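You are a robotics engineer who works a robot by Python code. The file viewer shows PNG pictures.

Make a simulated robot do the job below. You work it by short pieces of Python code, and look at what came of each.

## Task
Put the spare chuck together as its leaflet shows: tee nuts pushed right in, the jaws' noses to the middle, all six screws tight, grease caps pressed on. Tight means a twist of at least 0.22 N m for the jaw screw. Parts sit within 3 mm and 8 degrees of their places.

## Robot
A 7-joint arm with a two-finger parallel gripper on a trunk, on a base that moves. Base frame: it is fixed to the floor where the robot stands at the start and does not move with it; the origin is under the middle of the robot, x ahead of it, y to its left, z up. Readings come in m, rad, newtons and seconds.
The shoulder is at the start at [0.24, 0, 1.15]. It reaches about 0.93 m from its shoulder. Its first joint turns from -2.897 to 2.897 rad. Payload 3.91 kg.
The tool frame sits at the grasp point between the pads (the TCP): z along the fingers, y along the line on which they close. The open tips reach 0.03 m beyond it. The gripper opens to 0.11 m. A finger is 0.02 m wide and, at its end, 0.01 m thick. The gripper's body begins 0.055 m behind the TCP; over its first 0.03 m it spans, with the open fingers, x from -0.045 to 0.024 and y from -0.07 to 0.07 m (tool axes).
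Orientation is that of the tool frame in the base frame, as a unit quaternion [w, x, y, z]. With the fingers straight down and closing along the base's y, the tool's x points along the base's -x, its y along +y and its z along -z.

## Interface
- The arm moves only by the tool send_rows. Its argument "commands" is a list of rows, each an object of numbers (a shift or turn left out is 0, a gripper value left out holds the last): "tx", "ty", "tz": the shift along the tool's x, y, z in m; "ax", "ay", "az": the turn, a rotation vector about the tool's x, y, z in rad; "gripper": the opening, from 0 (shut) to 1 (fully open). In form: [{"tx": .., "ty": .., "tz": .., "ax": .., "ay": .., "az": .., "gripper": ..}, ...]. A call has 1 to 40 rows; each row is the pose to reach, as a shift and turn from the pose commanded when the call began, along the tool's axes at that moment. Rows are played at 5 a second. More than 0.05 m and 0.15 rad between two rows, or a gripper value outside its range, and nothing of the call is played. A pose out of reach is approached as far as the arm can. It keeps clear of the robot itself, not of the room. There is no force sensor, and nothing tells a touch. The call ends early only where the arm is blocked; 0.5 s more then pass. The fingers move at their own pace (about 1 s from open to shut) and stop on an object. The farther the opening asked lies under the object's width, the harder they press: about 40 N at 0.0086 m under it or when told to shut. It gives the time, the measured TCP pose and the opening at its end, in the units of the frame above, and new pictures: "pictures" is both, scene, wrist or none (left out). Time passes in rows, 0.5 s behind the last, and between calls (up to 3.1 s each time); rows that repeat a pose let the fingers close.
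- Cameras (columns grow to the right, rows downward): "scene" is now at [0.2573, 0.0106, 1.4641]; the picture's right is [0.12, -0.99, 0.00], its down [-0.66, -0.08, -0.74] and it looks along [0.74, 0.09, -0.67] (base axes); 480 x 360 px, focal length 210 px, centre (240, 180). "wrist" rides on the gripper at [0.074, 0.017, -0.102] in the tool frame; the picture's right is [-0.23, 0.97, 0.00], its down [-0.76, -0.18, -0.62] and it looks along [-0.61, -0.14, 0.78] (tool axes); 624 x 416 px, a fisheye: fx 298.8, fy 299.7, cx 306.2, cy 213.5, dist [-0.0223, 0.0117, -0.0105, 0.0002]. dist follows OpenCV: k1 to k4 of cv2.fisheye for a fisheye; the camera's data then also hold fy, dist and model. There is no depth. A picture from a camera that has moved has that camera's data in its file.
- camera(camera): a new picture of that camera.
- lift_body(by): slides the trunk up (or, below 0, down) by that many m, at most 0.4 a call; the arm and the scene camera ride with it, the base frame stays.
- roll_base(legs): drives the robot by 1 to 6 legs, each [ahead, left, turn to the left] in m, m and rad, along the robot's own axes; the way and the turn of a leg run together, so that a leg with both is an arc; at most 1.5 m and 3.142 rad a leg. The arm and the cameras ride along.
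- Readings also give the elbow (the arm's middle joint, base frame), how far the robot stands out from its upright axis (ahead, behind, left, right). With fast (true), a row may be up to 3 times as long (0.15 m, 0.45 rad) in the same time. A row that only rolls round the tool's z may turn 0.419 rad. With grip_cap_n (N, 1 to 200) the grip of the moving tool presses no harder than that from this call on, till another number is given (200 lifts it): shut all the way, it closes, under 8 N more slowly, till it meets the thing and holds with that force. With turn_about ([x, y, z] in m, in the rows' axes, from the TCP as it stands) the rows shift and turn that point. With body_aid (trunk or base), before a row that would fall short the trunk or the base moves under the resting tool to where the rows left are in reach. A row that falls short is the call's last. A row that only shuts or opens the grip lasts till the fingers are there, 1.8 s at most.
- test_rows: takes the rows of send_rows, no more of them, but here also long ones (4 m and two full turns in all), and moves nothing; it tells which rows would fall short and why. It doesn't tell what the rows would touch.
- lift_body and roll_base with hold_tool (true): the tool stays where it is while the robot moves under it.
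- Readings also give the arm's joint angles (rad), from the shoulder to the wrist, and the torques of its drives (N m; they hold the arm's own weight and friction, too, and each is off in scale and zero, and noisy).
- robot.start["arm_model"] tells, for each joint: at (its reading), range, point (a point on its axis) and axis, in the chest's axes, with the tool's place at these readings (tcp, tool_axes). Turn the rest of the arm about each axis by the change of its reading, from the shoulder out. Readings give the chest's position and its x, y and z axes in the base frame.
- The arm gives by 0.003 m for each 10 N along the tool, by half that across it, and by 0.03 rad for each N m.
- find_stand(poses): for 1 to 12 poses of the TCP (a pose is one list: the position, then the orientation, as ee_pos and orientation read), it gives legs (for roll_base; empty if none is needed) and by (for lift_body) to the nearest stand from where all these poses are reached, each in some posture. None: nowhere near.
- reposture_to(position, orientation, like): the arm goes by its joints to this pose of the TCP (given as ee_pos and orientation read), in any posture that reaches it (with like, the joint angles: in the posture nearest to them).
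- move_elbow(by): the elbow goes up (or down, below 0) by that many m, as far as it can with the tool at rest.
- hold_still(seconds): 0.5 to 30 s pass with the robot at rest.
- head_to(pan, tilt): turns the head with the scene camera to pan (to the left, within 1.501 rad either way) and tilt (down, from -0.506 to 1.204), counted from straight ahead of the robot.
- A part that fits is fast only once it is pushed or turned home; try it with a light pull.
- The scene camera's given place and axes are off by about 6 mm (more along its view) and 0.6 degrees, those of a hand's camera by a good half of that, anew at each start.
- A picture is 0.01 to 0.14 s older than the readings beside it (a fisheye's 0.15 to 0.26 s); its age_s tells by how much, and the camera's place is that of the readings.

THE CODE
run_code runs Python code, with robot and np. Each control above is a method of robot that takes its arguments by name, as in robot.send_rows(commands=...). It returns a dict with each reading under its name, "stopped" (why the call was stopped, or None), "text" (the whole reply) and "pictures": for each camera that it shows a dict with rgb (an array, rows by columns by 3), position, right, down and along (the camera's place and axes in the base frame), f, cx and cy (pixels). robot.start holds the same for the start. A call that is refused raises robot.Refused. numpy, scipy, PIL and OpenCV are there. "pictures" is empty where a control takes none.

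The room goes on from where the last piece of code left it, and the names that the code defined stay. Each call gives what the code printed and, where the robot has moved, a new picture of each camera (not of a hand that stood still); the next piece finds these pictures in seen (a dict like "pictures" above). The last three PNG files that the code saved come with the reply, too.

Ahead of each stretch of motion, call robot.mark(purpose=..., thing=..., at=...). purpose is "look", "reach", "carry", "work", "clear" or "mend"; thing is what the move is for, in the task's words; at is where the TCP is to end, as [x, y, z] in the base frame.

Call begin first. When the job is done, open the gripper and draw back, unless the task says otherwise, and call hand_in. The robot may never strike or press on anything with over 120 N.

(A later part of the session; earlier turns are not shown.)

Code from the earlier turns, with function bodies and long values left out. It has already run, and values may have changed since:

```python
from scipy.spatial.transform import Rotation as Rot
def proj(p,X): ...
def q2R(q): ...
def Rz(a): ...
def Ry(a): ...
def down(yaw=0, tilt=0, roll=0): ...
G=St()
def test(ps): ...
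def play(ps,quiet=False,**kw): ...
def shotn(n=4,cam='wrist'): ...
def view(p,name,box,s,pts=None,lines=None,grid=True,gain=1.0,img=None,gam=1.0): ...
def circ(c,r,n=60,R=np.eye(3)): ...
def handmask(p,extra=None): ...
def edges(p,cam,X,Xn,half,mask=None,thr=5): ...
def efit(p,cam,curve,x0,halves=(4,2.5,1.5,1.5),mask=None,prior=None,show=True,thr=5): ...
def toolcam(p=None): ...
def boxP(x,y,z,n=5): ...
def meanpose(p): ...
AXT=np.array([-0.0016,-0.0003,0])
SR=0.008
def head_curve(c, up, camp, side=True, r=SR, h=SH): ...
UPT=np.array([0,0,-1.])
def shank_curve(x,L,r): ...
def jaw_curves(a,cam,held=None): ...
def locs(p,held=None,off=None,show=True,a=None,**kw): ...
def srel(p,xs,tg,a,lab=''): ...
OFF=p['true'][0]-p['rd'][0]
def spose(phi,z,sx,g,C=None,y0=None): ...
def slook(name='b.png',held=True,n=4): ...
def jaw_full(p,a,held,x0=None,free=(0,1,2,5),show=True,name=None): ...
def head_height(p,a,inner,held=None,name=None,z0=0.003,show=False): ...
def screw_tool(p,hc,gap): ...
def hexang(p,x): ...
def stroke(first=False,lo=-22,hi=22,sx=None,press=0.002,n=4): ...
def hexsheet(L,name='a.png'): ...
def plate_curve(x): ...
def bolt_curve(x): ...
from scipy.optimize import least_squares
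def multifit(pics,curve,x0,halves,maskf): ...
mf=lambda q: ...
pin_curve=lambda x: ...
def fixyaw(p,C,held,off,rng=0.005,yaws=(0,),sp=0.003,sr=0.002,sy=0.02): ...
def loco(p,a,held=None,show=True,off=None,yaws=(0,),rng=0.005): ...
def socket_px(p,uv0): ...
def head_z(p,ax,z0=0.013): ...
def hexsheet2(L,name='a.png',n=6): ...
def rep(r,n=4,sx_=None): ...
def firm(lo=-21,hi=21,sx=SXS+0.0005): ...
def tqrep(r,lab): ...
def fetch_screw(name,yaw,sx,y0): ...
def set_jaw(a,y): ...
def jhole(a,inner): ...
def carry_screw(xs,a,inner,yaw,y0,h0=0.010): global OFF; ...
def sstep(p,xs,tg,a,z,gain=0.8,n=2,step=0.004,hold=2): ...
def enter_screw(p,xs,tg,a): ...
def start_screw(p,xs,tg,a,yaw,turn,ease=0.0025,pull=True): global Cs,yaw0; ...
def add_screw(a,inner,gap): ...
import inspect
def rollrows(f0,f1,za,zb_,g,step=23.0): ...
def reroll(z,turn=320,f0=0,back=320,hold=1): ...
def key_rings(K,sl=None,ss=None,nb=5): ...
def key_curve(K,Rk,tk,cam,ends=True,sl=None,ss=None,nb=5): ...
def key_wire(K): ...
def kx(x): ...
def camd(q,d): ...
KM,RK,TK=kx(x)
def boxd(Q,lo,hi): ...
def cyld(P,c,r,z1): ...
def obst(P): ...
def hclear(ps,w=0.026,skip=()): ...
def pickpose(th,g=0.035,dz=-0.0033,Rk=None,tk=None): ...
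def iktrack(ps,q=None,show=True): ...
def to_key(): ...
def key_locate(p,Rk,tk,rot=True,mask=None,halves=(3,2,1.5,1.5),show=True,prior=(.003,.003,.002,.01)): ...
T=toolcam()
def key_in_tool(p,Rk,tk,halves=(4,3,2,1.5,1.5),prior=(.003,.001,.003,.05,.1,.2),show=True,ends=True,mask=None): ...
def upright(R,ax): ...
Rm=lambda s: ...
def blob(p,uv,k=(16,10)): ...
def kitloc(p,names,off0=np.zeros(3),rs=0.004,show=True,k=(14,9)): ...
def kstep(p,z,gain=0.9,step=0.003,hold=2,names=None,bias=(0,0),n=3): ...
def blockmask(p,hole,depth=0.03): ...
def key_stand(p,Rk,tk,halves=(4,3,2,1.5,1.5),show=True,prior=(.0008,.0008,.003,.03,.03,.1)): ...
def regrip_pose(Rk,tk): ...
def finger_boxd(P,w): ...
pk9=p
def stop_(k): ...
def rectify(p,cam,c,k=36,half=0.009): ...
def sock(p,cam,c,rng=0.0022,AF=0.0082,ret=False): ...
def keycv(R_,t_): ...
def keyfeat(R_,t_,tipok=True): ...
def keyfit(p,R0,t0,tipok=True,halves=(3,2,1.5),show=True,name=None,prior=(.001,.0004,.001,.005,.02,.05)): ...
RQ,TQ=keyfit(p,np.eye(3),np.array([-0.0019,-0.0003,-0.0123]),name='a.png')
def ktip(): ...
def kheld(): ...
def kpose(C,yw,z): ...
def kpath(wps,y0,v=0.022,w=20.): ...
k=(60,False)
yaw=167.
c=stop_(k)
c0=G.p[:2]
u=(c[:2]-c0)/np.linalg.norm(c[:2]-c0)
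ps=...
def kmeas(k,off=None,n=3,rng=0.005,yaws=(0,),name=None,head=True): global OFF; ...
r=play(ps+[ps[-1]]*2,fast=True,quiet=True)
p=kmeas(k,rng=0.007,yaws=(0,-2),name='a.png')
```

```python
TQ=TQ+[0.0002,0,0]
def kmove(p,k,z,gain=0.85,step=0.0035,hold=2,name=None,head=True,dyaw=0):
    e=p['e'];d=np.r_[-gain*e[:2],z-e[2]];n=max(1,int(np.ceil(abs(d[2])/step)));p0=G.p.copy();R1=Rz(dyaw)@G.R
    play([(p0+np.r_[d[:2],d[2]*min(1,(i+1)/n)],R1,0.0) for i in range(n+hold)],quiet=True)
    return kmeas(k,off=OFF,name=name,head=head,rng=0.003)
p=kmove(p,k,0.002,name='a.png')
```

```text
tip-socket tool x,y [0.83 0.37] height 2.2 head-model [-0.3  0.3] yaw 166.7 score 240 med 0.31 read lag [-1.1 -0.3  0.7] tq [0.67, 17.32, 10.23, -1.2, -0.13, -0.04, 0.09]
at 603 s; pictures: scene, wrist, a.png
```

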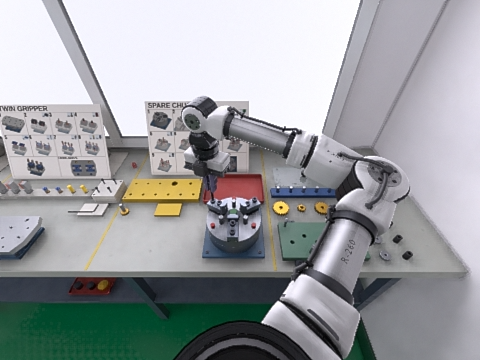

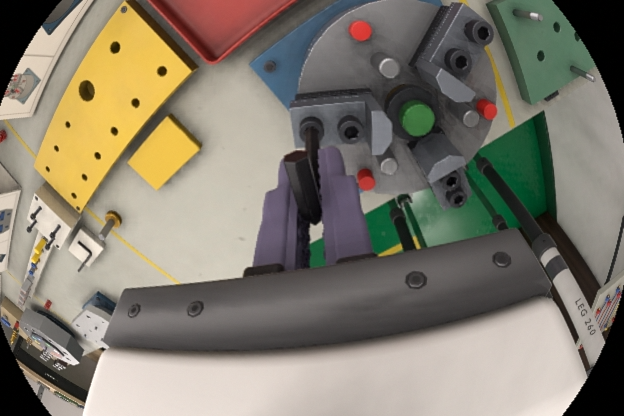

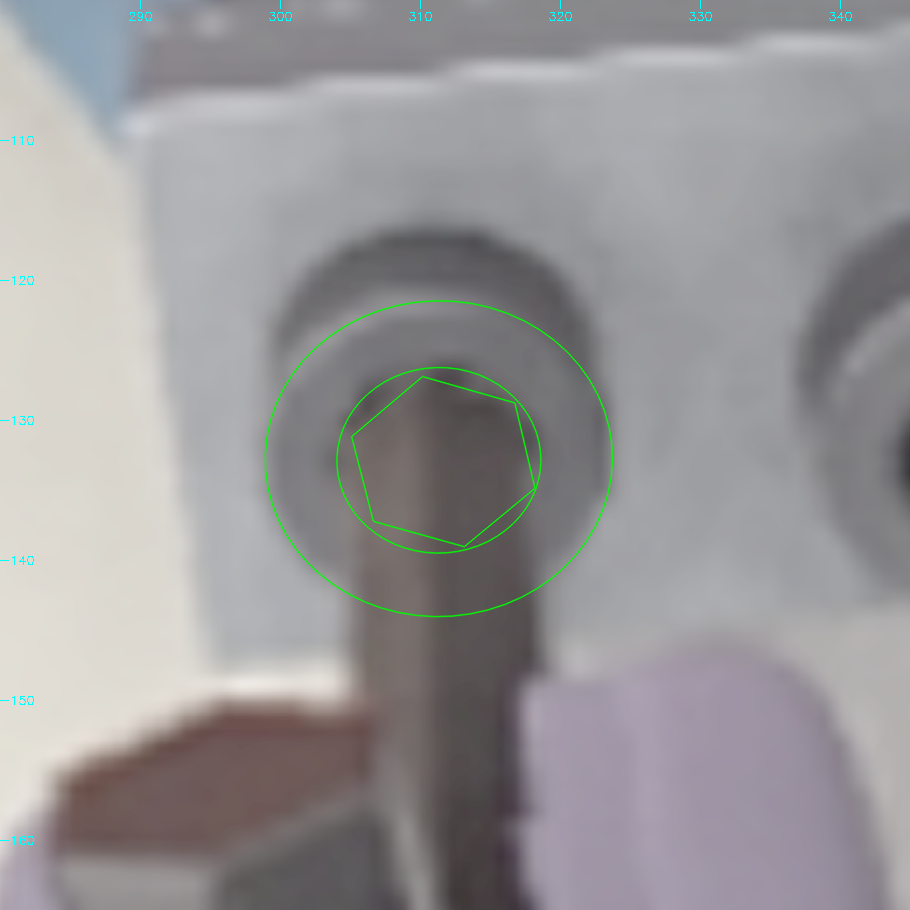

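```python
p=kmove(p,k,-0.003,gain=0.9,step=0.002,name='a.png')
keyfit(p,RQ,TQ,tipok=False)
```

```text
tip-socket tool x,y [ 0.98 -0.06] height -3.4 head-model [-0.5  0.8] yaw 166.7 score 257 med 0.31 read lag [-0.   1.1  0.7] tq [0.59, 16.74, 9.95, -0.93, 0.0, 0.0, 0.05]
key n 27 / 28 med 0.19 corner [ -1.8  -0.4 -12.5] rot [ 0.1 -1.6 -0.4] tip [-4.25 -0.5  77.27]
at 604 s; pictures: scene, wrist, a.png
```

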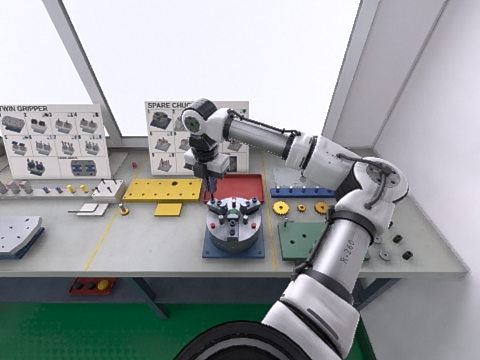

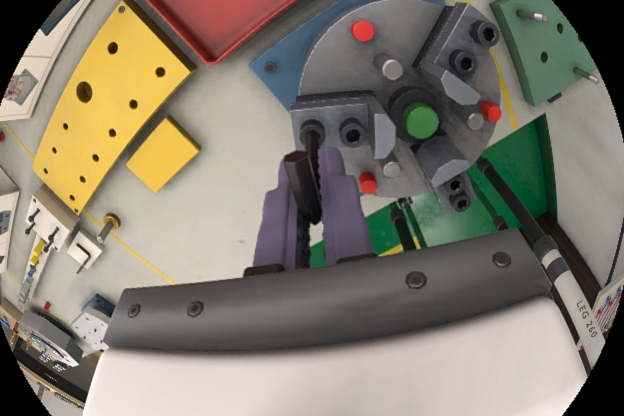

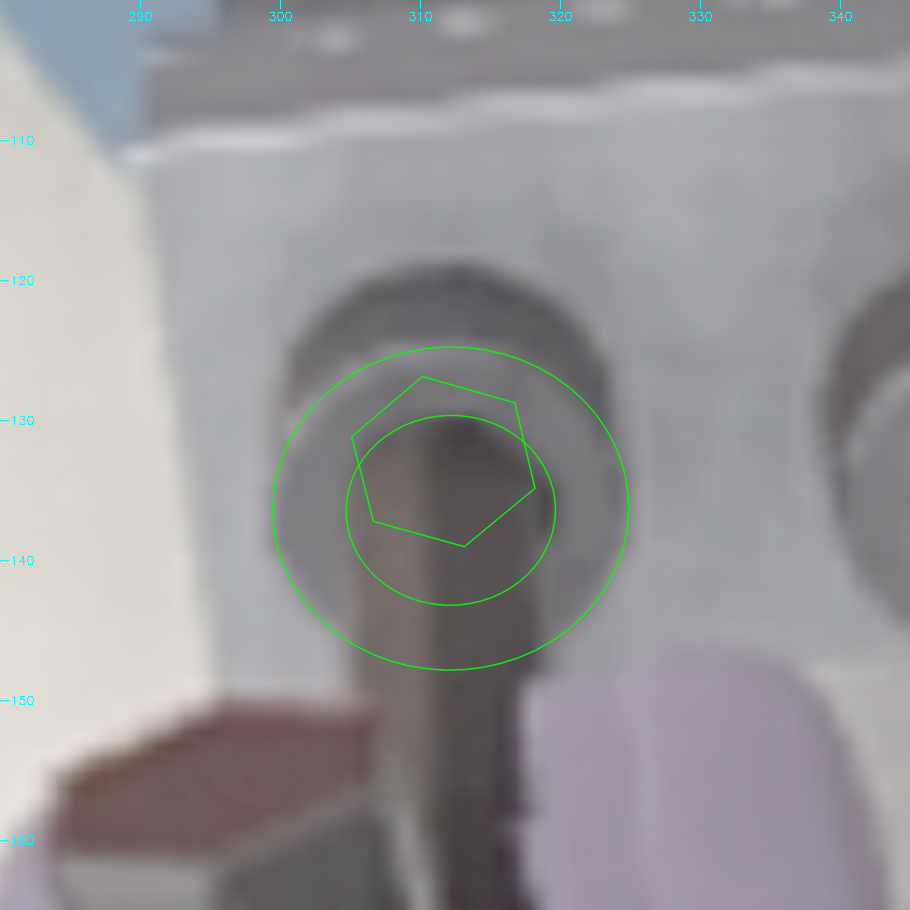

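```python
p=kmove(p,k,-0.007,gain=0.3,step=0.002,name='a.png')
keyfit(p,RQ,TQ,tipok=False,prior=(.001,.0004,.001,.005,.004,.05))
```

```text
tip-socket tool x,y [ 0.86 -0.11] height -3.7 head-model [-0.3  0.7] yaw 166.6 score 236 med 0.31 read lag [-0.1  1.4  4.1] tq [-0.56, 14.19, 6.65, -0.28, 0.41, 0.48, 0.04]
key n 28 / 28 med 0.28 corner [ -1.5  -0.3 -12.8] rot [-0.1 -0.2 -0. ] tip [-1.78 -0.24 76.94]
at 605 s; pictures: scene, wrist, a.png
```

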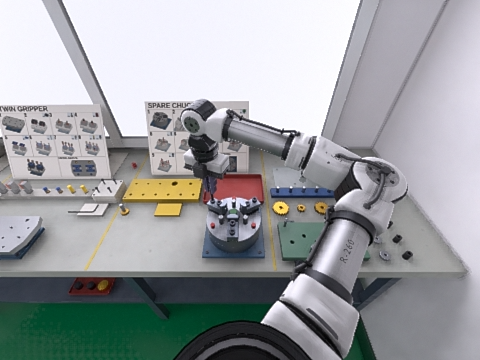

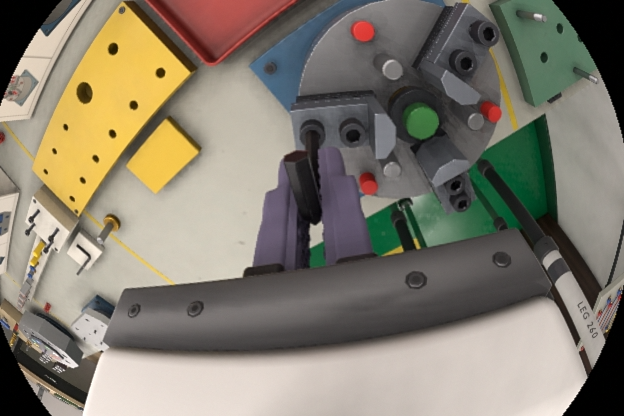

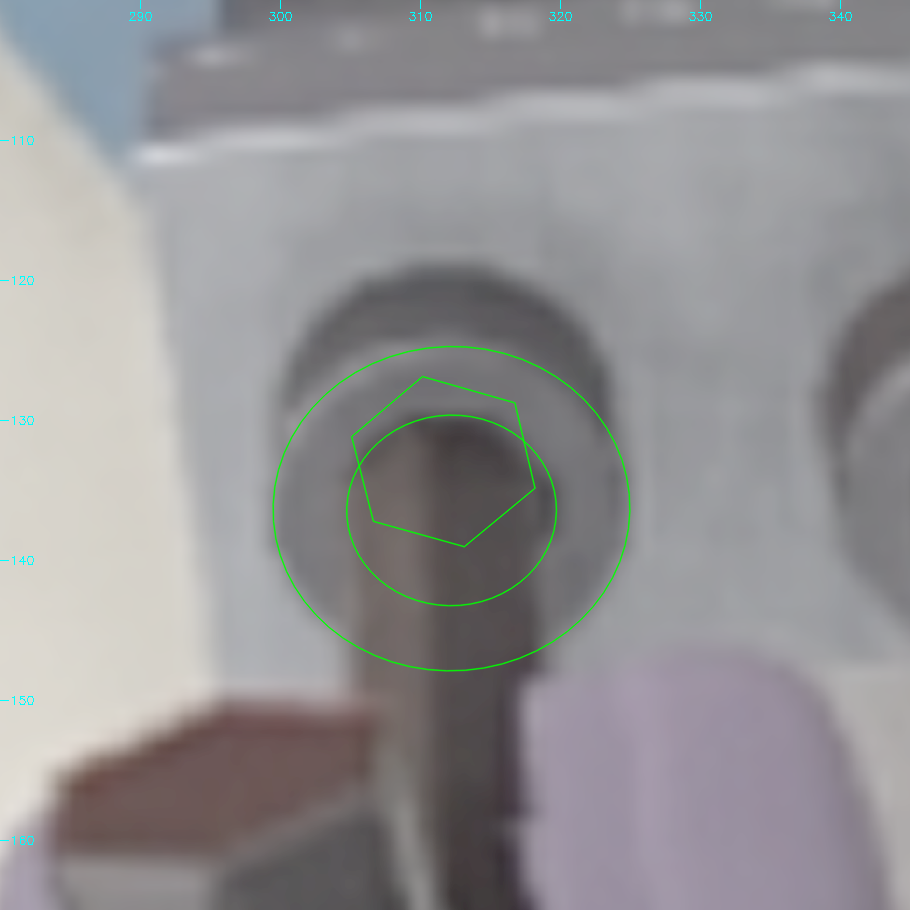

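```python
r=robot.camera(camera='wrist'); print([k_ for k_ in r if k_ not in('pictures','text')])
KC_=(G.p+G.R@((ktip()-AXT)*[1,1,0]))[:2];KZ=G.p[2]-ktip()[2]+0.0012;KY=yaw
def kturn(deg,step=15.,hold=1,dz=0.0):
    global KY,KZ
    n=int(np.ceil(abs(deg)/step));ps=[kpose(KC_,KY-deg*(i+1)/n,KZ+dz*(i+1)/n) for i in range(n)];KY-=deg;KZ+=dz
    r=play(ps+[ps[-1]]*hold,fast=True,quiet=True);rot=np.degrees(Rot.from_matrix(G.R.T@q2R(r['orientation'])).as_rotvec())
    print('yaw',round(KY,1),'q7',r['joint angles'][6],'tq',r['joint torques'],'rot lag',rot.round(1),'lag',np.round((r['ee_pos']-G.p)*1e3,1),'w',r['grip_width'],r['stopped']);return r
robot.mark(purpose='work',thing='jaw screw',at=G.p.tolist())
r=kturn(60)
while r['joint torques'][6]<0.17 and r['joint torques'][6]>-0.06 and KY>-10 and not r['stopped']: r=kturn(15)
p=shotn(3);keyfit(p,RQ,TQ,tipok=False,prior=(.001,.0004,.001,.005,.004,.1),name='a.png')
```

```text
['stopped', 'taken']
yaw 107.0 q7 -0.518 tq [-0.8, 14.17, 8.03, -0.52, 0.59, 0.27, 0.08] rot lag [0.3 0.2 0. ] lag [-0.2  0.8  2.8] w 0.0074 None
yaw 92.0 q7 -0.258 tq [0.48, 14.55, 8.07, -1.37, -0.18, 0.16, 0.09] rot lag [ 0.2 -0.1  0.1] lag [-0.4 -0.6  3.2] w 0.0074 None
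yaw 77.0 q7 0.0 tq [0.2, 15.66, 8.45, -1.63, -0.03, -0.12, 0.06] rot lag [0.  0.  0.3] lag [-0.2 -0.4  3.3] w 0.0074 None
yaw 62.0 q7 0.253 tq [0.21, 15.94, 8.54, -1.86, 0.03, 0.02, 0.08] rot lag [ 0.  0. -0.] lag [-0.2 -0.6  3.2] w 0.0074 None
yaw 47.0 q7 0.513 tq [0.76, 15.92, 8.62, -1.58, -0.02, 0.04, 0.1] rot lag [ 0.2 -0.2  0.1] lag [-0.3 -0.5  3.2] w 0.0074 None
yaw 32.0 q7 0.766 tq [1.01, 15.22, 8.87, -2.07, -0.04, -0.08, 0.1] rot lag [-0.2  0.2  0.1] lag [ 0.  -0.2  3.2] w 0.0074 None
yaw 17.0 q7 1.025 tq [0.92, 14.98, 9.08, -1.87, -0.13, 0.11, 0.06] rot lag [ 0.  -0.1  0.2] lag [-0.2  0.8  3.8] w 0.0074 None
yaw 2.0 q7 1.278 tq [0.93, 15.14, 7.73, -1.66, -0.13, 0.07, 0.13] rot lag [ 0.  -0.2 -0.1] lag [-0.4  0.8  3.8] w 0.0074 None
yaw -13.0 q7 1.531 tq [0.22, 15.9, 8.66, -2.01, 0.08, -0.13, 0.12] rot lag [-0.1  0.1 -0. ] lag [0.1 1.  3.8] w 0.0074 None
key n 28 / 28 med 0.27 corner [ -1.6  -0.2 -12.8] rot [ 0.1 -0.2  0.2] tip [-1.84 -0.32 76.94]
at 612 s; pictures: scene, wrist, a.png
```

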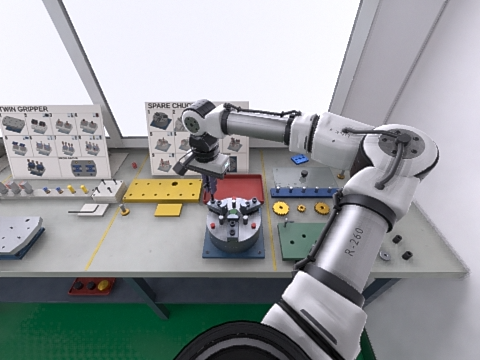

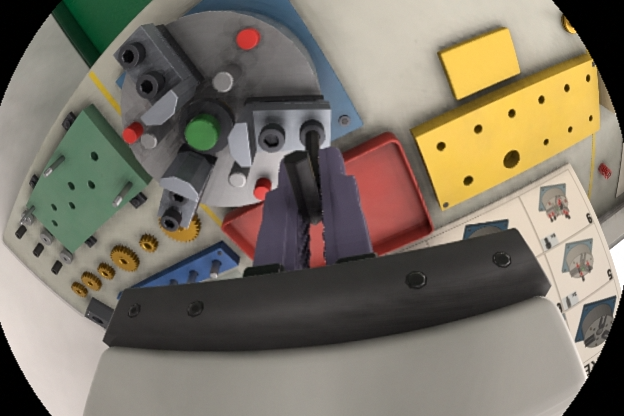

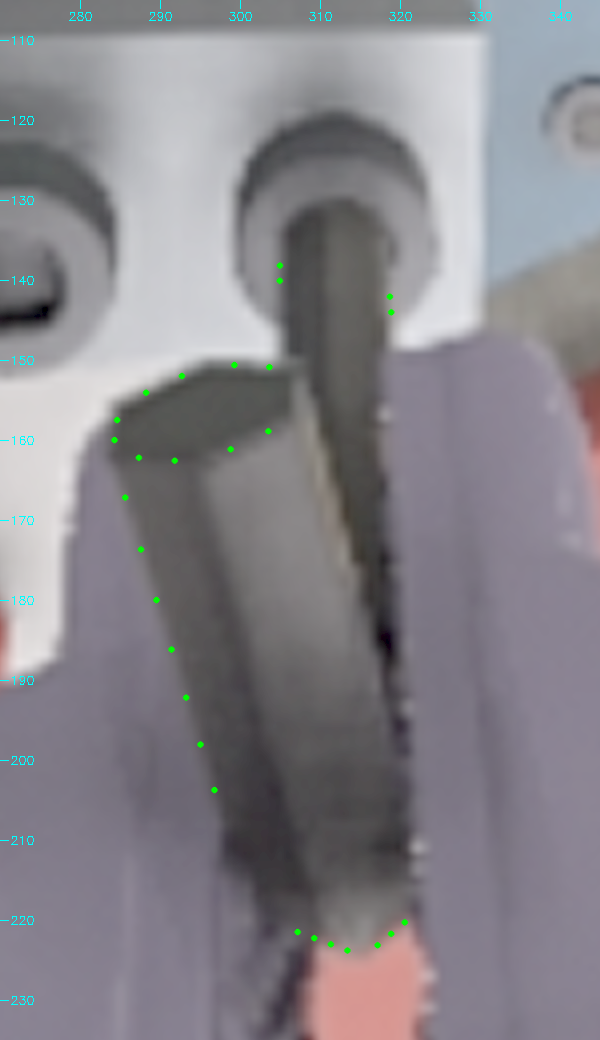

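```python
r=kturn(15)
while r['joint torques'][6]<0.22 and KY>-80 and not r['stopped']: r=kturn(15)
p=shotn(3);keyfit(p,RQ,TQ,tipok=False,prior=(.001,.0004,.001,.005,.004,.1),name='a.png')
```

```text
yaw -28.0 q7 1.799 tq [0.71, 14.48, 7.9, -1.21, 0.22, -0.08, 0.13] rot lag [-0.4 -0.3 -0.2] lag [-0.4  0.9  3.8] w 0.0074 None
yaw -43.0 q7 2.053 tq [1.46, 14.26, 7.33, -1.28, 0.56, -0.59, 0.2] rot lag [-0.5  0.1 -0.2] lag [-0.3  0.7  3.8] w 0.0074 None
yaw -58.0 q7 2.309 tq [1.37, 14.69, 6.85, -1.49, 0.38, -0.76, 0.19] rot lag [-0.4 -0.  -0.4] lag [-0.2  1.1  3.8] w 0.0074 None
yaw -73.0 q7 2.583 tq [1.5, 14.85, 7.04, -0.48, 0.96, -0.83, 0.19] rot lag [-0.8  0.1 -0.1] lag [-0.6  0.8  3.8] w 0.0074 None
yaw -88.0 q7 2.834 tq [1.59, 14.33, 6.78, -0.32, 0.83, -0.89, 0.22] rot lag [-0.3  0.3 -0.1] lag [-0.   0.9  3.8] w 0.0074 None
key n 28 / 28 med 0.14 corner [ -2.4  -0.6 -11.3] rot [-0.  -0.1 -0.3] tip [-2.57 -0.63 78.44]
at 615 s; pictures: scene, wrist, a.png
```

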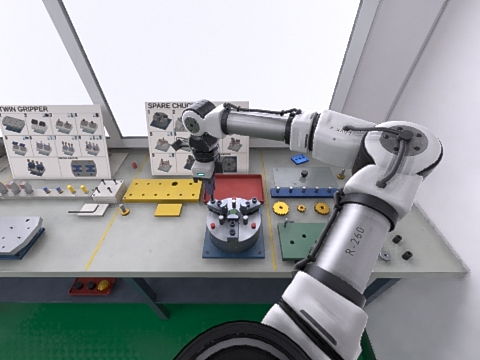

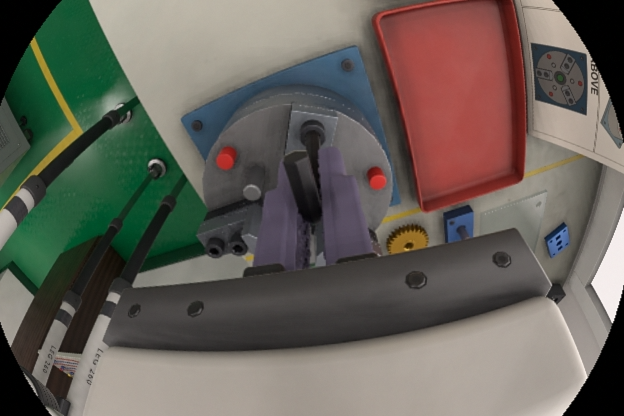

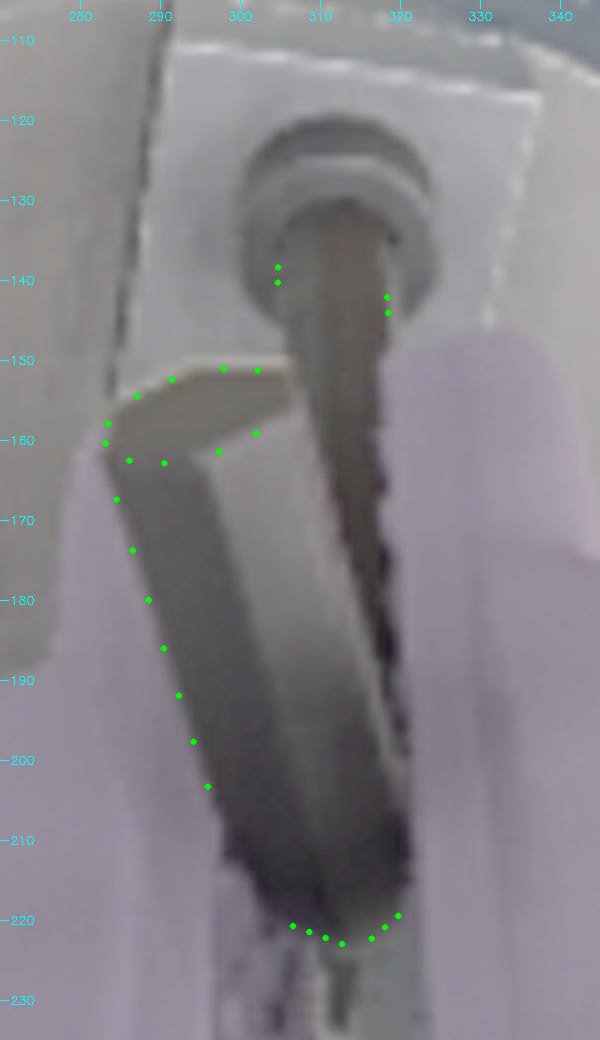

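```python
p=kmeas(k,name='b.png');ZB=G.last['ee_pos'][2]-ktip()[2];print('bottom (read)',ZB)
BIAS=np.array([0.0009,-0.0001,0])
def kback(deg,b=6.,up=0.0105,hold=2,dC=np.zeros(2)):
    global KY,KZ,KC_
    zb_=G.last['ee_pos'][2]-ktip()[2];KC_=KC_+dC;ps=[kpose(KC_,KY+b,KZ+0.001),kpose(KC_,KY+b,zb_+0.005),kpose(KC_,KY+b,zb_+up),kpose(KC_,KY+b+4,zb_+up+0.002)]
    n=int(np.ceil((deg-4)/23));ps+=[kpose(KC_,KY+b+4+(deg-4)*(i+1)/n,zb_+up+0.002*(1-(i+1)/n)) for i in range(n)];KY+=b+deg;KZ=zb_+up
    return play(ps+[ps[-1]]*hold,fast=True,quiet=True)
r=kback(180)
p=kmeas(k,name='a.png',yaws=(0,-2));keyfit(p,RQ,TQ)
```

```text
tip-socket tool x,y [ 0.97 -0.06] height -4.5 head-model [ 0.2 -0.1] yaw -87.4 score 142 med 0.3 read lag [-0.   0.9  3.8] tq [1.59, 14.33, 6.78, -0.32, 0.83, -0.89, 0.22]
bottom (read) 0.961483264587826
tip-socket tool x,y [-0.09  1.99] height 7.9 head-model [0.4 0.8] yaw 96.2 score 161 med 0.29 read lag [-0.6  0.6 -0.1] tq [0.64, 17.76, 10.32, -1.11, -0.25, -0.01, 0.1]
key n 37 / 38 med 0.34 corner [ -1.5  -0.3 -12.9] rot [-0.1 -0.2 -0.3] tip [-1.91 -0.23 76.9 ]
at 618 s; pictures: scene, wrist, b.png, a.png
```

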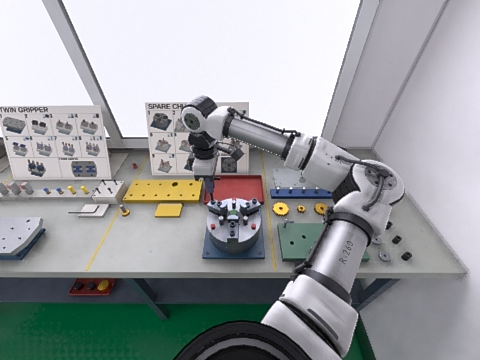

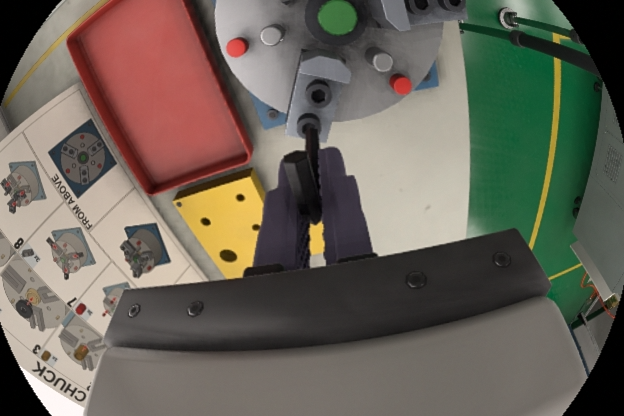

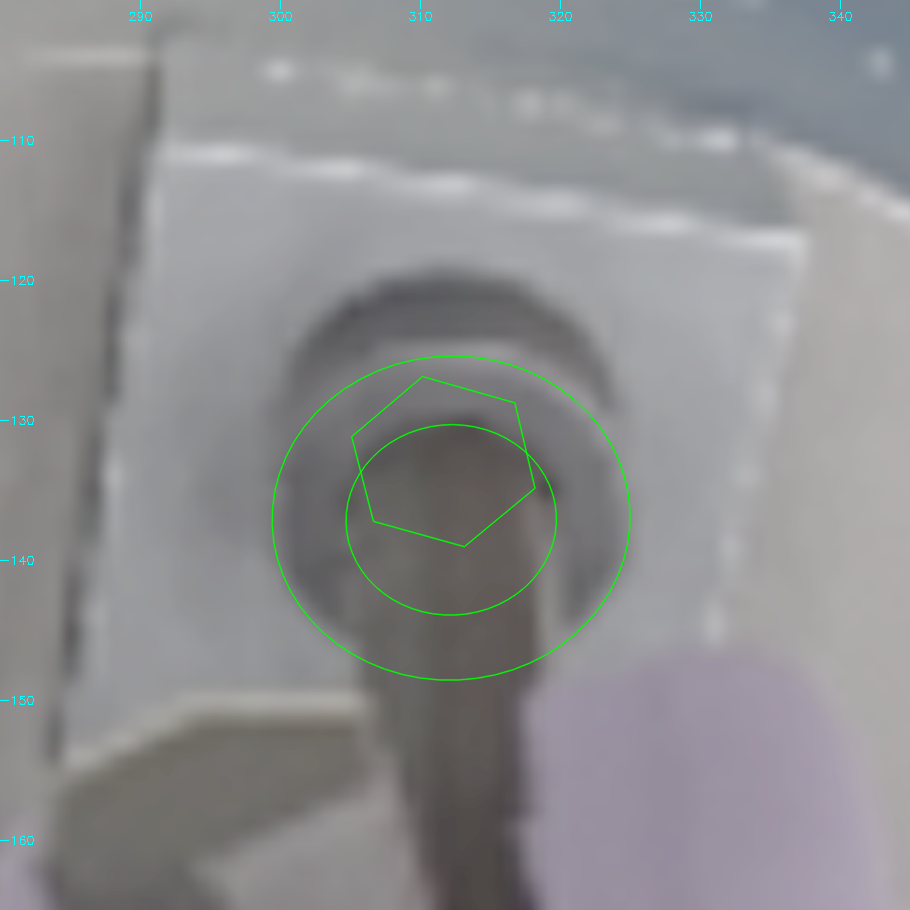

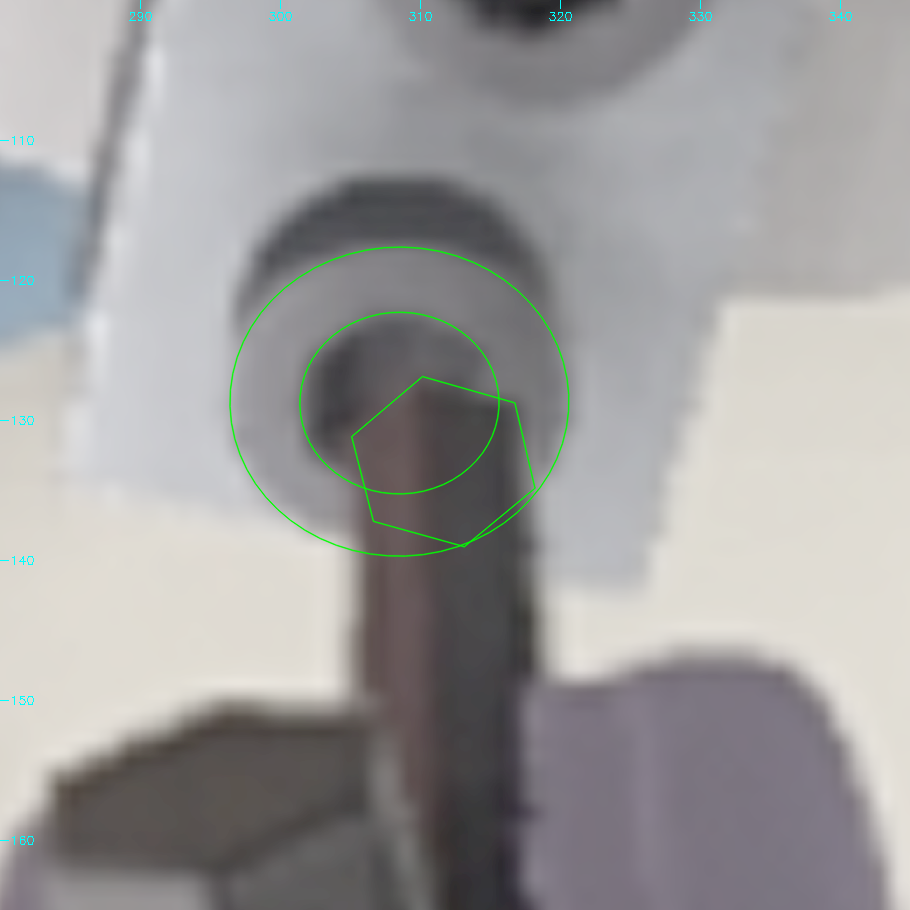

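```python
_kmeas=kmeas
def kmeas(k,**kw):
    p=_kmeas(k,**kw);p['e']=p['e']-p['true'][1]@BIAS;return p
def kinsert(p,k,name='a.png',depth=-0.006):
    global KC_,KZ
    if np.hypot(*p['e'][:2])>0.0007 or p['e'][2]>0.0055: p=kmove(p,k,0.0035)
    for i in range(3):
        if np.hypot(*p['e'][:2])<0.0009: break
        p=kmove(p,k,max(p['e'][2]-0.0006,0.0025),gain=0.75)
    p=kmove(p,k,depth,gain=0.6,step=0.003,name=name)
    KC_=(G.p+G.R@((ktip()-AXT)*[1,1,0]))[:2];KZ=G.p[2]-ktip()[2];p['in']=p['e'][2]<-0.0025;print('IN' if p['in'] else 'NOT IN');return p
p['e']=p['e']-p['true'][1]@BIAS
p=kinsert(p,k)
```

```text
tip-socket tool x,y [2.3  0.66] height 4.0 head-model [0.3 0.9] yaw 97.8 score 144 med 0.35 read lag [-2.4 -0.6  0.1] tq [0.9, 17.01, 10.36, -1.07, -0.26, 0.01, 0.03]
tip-socket tool x,y [ 1.1  -0.35] height 2.8 head-model [0.3 0.7] yaw 97.8 score 145 med 0.35 read lag [-1.2 -1.2  0.2] tq [0.33, 17.1, 10.19, -1.39, -0.3, 0.07, 0.03]
tip-socket tool x,y [ 1.19 -0.08] height -3.6 head-model [0.3 0.9] yaw 97.7 score 141 med 0.34 read lag [-1.5  0.2  3.4] tq [-0.28, 15.9, 8.32, -1.04, -0.14, 0.52, 0.03]
IN
at 621 s; pictures: scene, wrist, a.png
```

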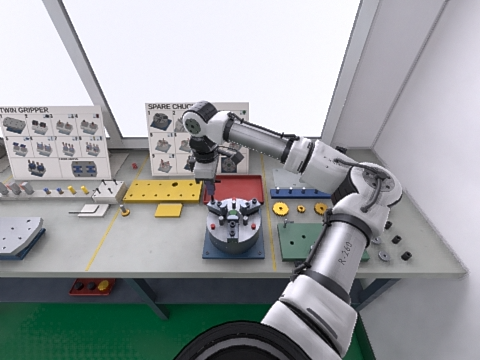

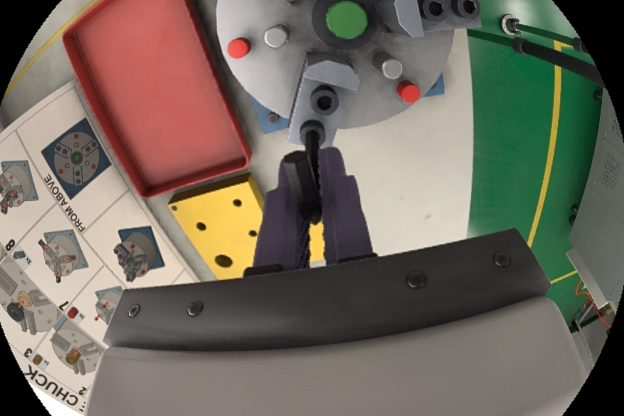

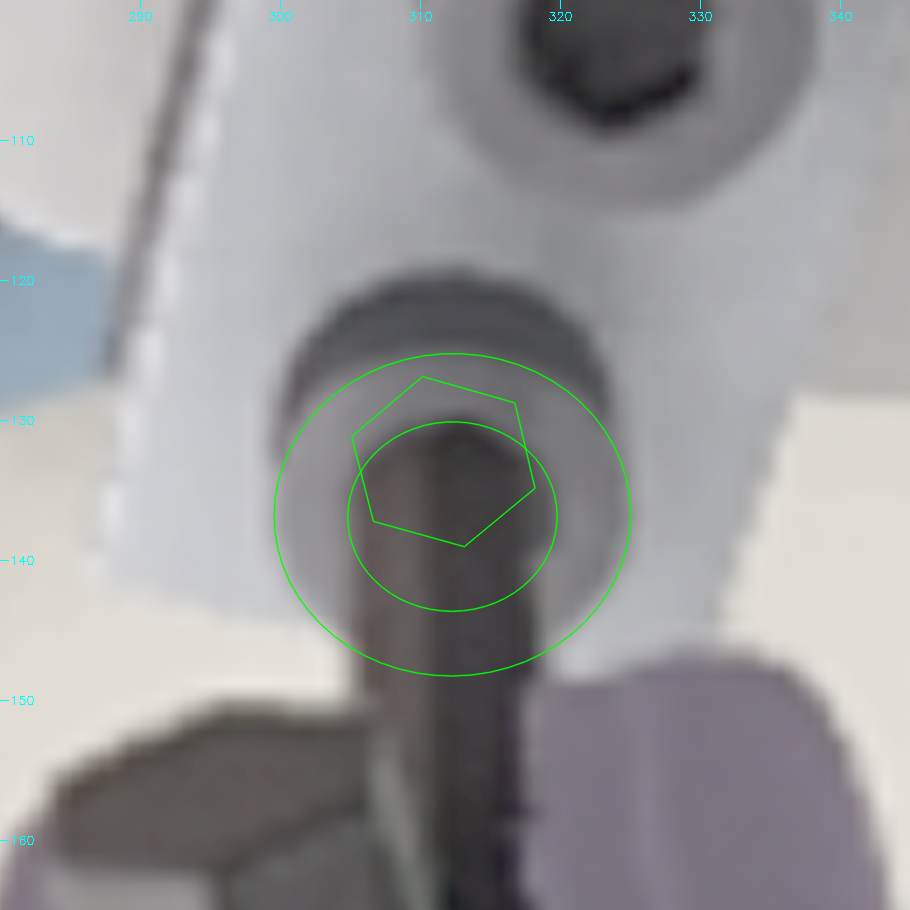

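```python
r=kturn(30,dz=0.0005)
while r['joint torques'][6]<0.42 and KY>-65 and not r['stopped']: r=kturn(25)
p=shotn(3);keyfit(p,RQ,TQ,tipok=False,prior=(.001,.0004,.001,.005,.004,.1),name='a.png')
```

```text
yaw 68.0 q7 0.157 tq [0.43, 16.49, 8.95, -2.01, -0.71, 0.49, 0.26] rot lag [-0.3  0.2 -0.5] lag [-1.6  0.3  2.9] w 0.0074 None
yaw 43.0 q7 0.588 tq [0.89, 16.14, 8.81, -2.01, -0.81, 0.49, 0.3] rot lag [-0.2  0.2 -0.8] lag [-1.8  0.4  2.9] w 0.0074 None
yaw 18.0 q7 1.019 tq [0.47, 15.77, 9.13, -2.63, -0.6, 0.27, 0.4] rot lag [-0.3 -0.1 -0.8] lag [-1.1  0.8  2.1] w 0.0074 None
yaw -7.0 q7 1.45 tq [1.4, 15.87, 8.31, -1.46, -0.51, -0.26, 0.41] rot lag [-0.9  0.2 -0.7] lag [-0.8 -0.8  0.8] w 0.0107 None
yaw -32.0 q7 1.881 tq [-2.69, 15.42, 8.27, 0.19, 0.66, 0.6, 0.32] rot lag [-0.9  0.5 -0.5] lag [ 1.3 -2.4  1.9] w 0.0133 None
yaw -57.0 q7 2.316 tq [-5.04, 14.98, 9.32, 1.78, 1.7, 1.35, 0.29] rot lag [-0.6  0.5 -0.2] lag [ 1.  -4.4  2.4] w 0.0135 None
yaw -82.0 q7 2.751 tq [-10.55, 14.34, 13.19, -0.04, 1.52, 5.19, 0.18] rot lag [-0.  -0.6  0.3] lag [-0.7 -9.8  1.2] w 0.0 None
key n 18 / 28 med 0.38 corner [ -1.2   1.  -12.3] rot [-0.  -0.2 -2.2] tip [-1.46  1.09 77.49]
at 627 s; pictures: scene, wrist, a.png
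```

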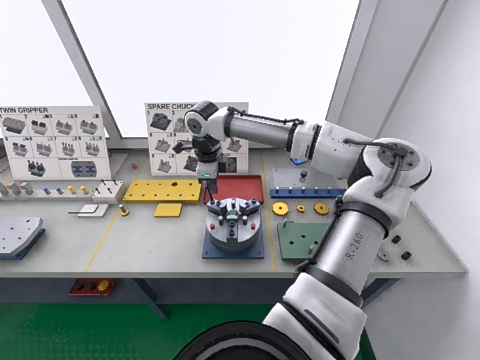

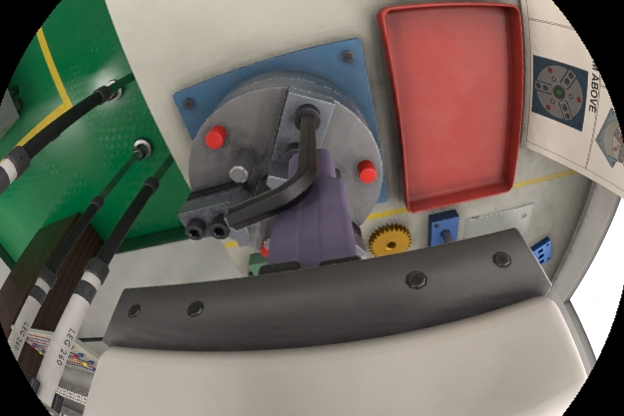

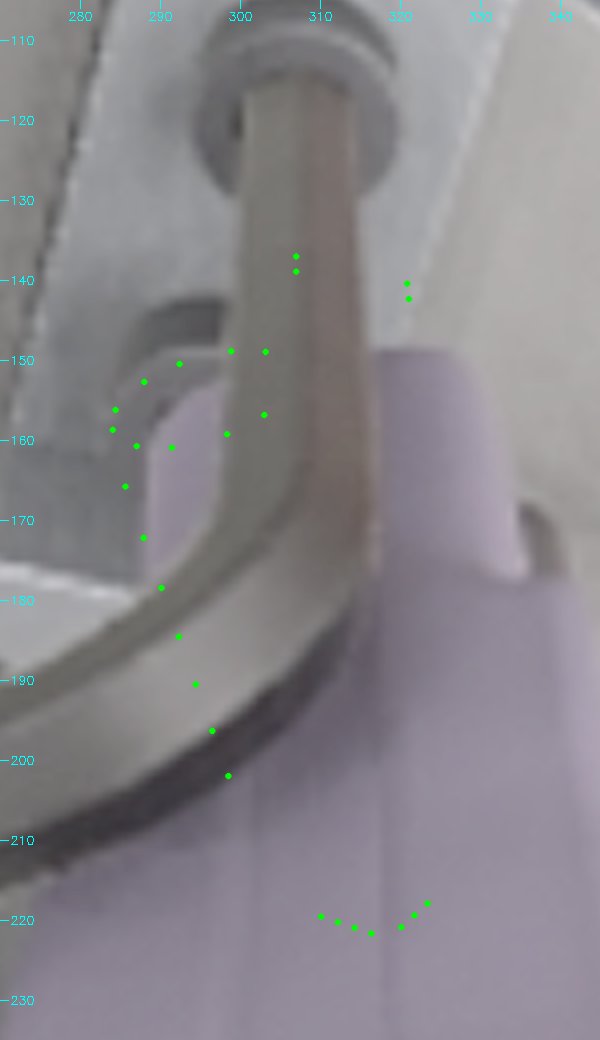

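```python
print(G.last['text'])
p=shotn(4);meanpose(p)
Rk0=Rz(-90)@np.eye(3);tk0=np.array([0.013,0,-0.012])
held=[boxP((0.005,0.022),(-0.036,0.008),(-0.02,0.0),3),boxP((0.005,0.02),(-0.006,0.006),(-0.02,0.08),3)]
loco(p,None,held,off=-G.R@AXT*[1,1,0],rng=0.004);h,R=p['true'];pm=p
c=stop_(k);print('socket in tool',np.round(R.T@(c-h)*1e3,1))
view(p,'a.png',(210,85,380,255),6,gam=0.6)
```

```text
time: 626.7
ee_pos: [0.6421, 0.1208, 1.0373]
orientation: [0.004, 0.658, 0.753, -0.003]
grip_width: 0.0
joint angles: [0.806, 1.806, -1.503, 1.927, 1.81, -1.564, 2.751]
joint torques: [-10.55, 14.34, 13.19, -0.04, 1.52, 5.19, 0.18]
elbow: [0.5199, -0.215, 1.241]
joints allow a turn about the tool's z of: [0.349, -5.76]
trunk travel left (down, up): [-0.67, 0.012]
robot x, y, heading: [-0.0217, -0.0867, 0.188]
stands out: [0.75, 0.34, 0.34, 0.34]
chest position: [0.1159, -0.0618, 1.1553]
chest axes: [[0.982, 0.1887, 0.0005], [-0.1887, 0.982, 0.0019], [-0.0002, -0.002, 1.0]]
head pan, tilt: [0.0, 0.757]
fix: good 146 med 0.29 true-cmd [ 3.2 -7.7 -0.3] true-read [ 2.9  1.4 -1.3] rot [-0.12  0.09  0.67] z 1.0358
socket in tool [ 8.4 -1.4 72.5]
at 627 s; pictures: a.png
```

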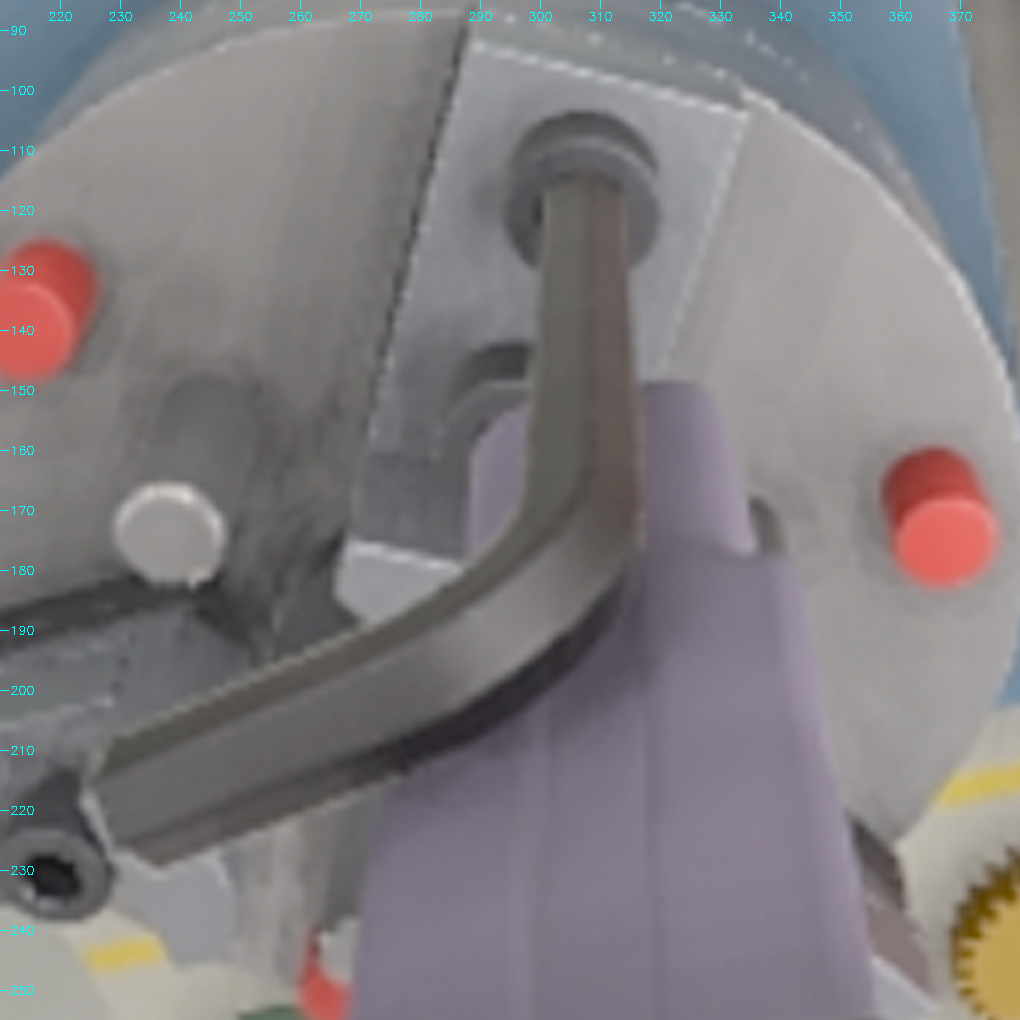

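```python
def key_sock(p,Rk,tk,c,halves=(6,4,3,2,1.5,1.5),show=True,prior=(.0006,.0006,.003,.08,.08,.2),mask=None):
    mask=blockmask(p,c,0.008) if mask is None else mask|blockmask(p,c,0.008);cc=np.array([0,0,KM['LL']-0.003])
    def pose(x):
        R_=Rk@Rot.from_rotvec(x[3:]).as_matrix();return R_,tk+Rk@cc+x[:3]-R_@cc
    x=np.zeros(6)
    for half in halves:
        R_,t_=pose(x);X,Xn=key_curve(KM,R_,t_,p,'short',nb=7);tg_,n,ok=edges(p,p,X,Xn,half,mask,3);Xl=(X-t_)@R_
        f=lambda x:np.r_[((proj(p,Xl[ok]@pose(x)[0].T+pose(x)[1])-tg_[ok])*n[ok]).sum(1)/0.6,x/np.array(prior)]
        s=least_squares(f,x,x_scale=[1e-3]*3+[2e-2]*3,loss='cauchy',f_scale=max(.7,half/2.5));x=s.x
    R_,t_=pose(x)
    if show: print('n',ok.sum(),'/',len(ok),'med',np.round(np.median(np.abs(s.fun[:-6]))*.6,2),'tip-socket',np.round((t_+R_[:,2]*KM['LL']-c)*1e3,1),'corner-socket',np.round((t_-c)*1e3,1),'lean deg',round(np.degrees(np.arccos(-R_[2,2])),1),'short heading',round(np.degrees(np.arctan2(R_[1,0],R_[0,0])),1))
    return R_,t_
Rk0=R@Ry(-3)@Rz(-95);tk0=c+[0,0,-0.0048]-Rk0[:,2]*KM['LL']
Rk1,tk1=key_sock(p,Rk0,tk0,c)
print('corner in tool',np.round(R.T@(tk1-h)*1e3,1),'short in tool',(R.T@Rk1[:,0]).round(2))
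view(p,'a.png',(210,85,380,255),6,gam=0.6,lines=[proj(p,w@Rk1.T+tk1) for w in key_wire(KM)])
```

```text
n 52 / 62 med 0.3 tip-socket [ 0.9 -0.2 -3. ] corner-socket [ 0.1  9.5 86.2] lean deg 6.2 short heading -160.7
corner in tool [ 16.6   0.1 -13.9] short in tool [-0.19 -0.98 -0.03]
at 627 s; pictures: a.png
```

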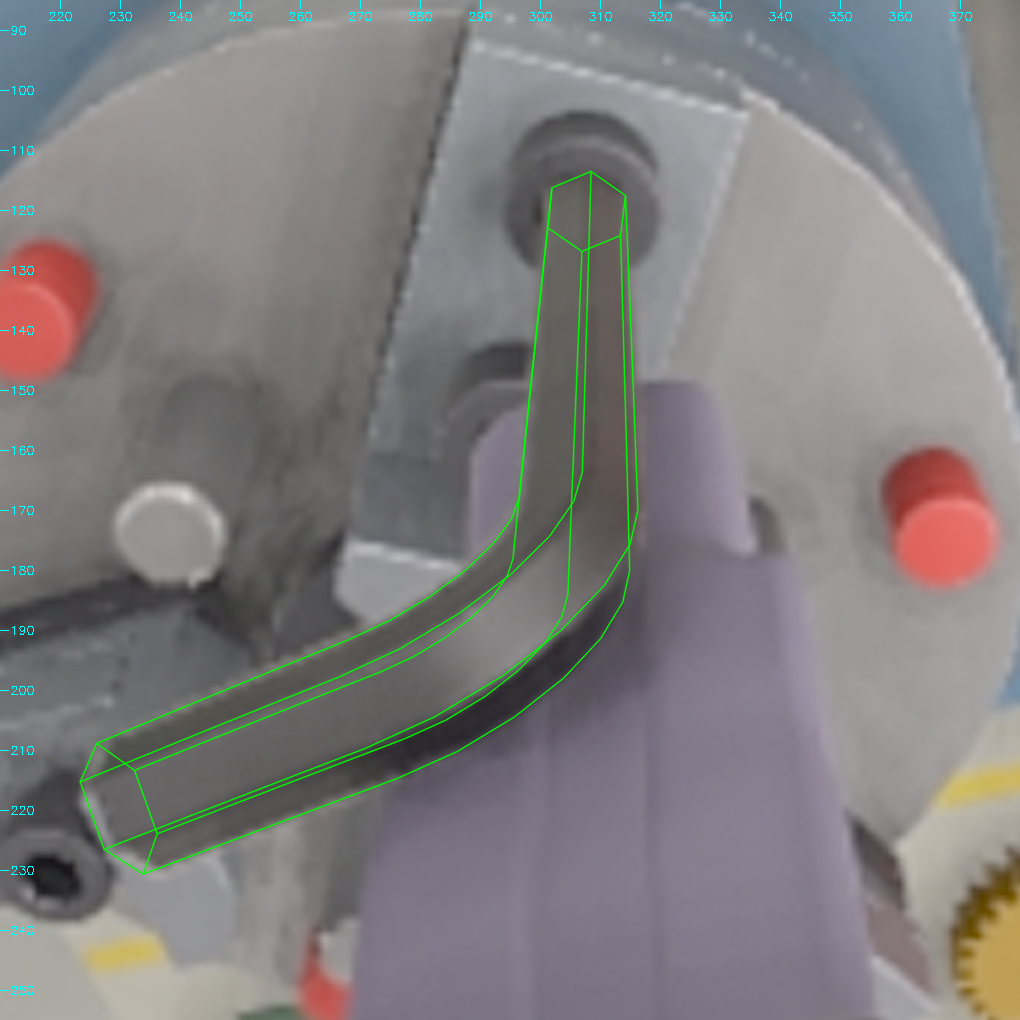

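```python
q=G.p.copy();dx=-G.R[:,0]
robot.mark(purpose='mend',thing='hex key',at=(q+dx*0.022).tolist())
r=play([(q+dx*d+[0,0,0.001],G.R,0.0) for d in (0.003,0.006,0.008,0.010,0.012,0.015,0.018,0.022,0.022)])
p=shotn(4);meanpose(p)
def heldof(p,Rk,tk):
    h,R=p['true'];V=key_rings(KM)[0]@Rk.T+tk;return [(V[:14].reshape(-1,3)-h)@R,(V[13:].reshape(-1,3)-h)@R]
loco(p,None,heldof(p,Rk1,tk1),off=-G.R@AXT*[1,1,0],rng=0.004);h,R=p['true']
view(p,'a.png',(200,60,380,240),6,gam=0.6,lines=[proj(p,w@Rk1.T+tk1) for w in key_wire(KM)])
```

```text
t 628.7 hand [0.6442 0.1104 1.0372] hand-cmd mm [-1.6  1.5  0.1] read-cmd [-1.3  0.4  0.6] rot deg [ 0.04 -0.01  0.08] w 0.0 stop None
  q [0.848, 1.798, -1.492, 1.941, 1.81, -1.562, 2.724] tq [0.83, 16.43, 10.52, -2.38, -0.24, -0.07, 0.0] chest z 1.1551
fix: good 172 med 0.3 true-cmd [ 0.6  5.3 -1.2] true-read [ 2.2  3.8 -1.3] rot [-0.18 -0.06 -0.06] z 1.0359
at 629 s; pictures: scene, wrist, a.png
```

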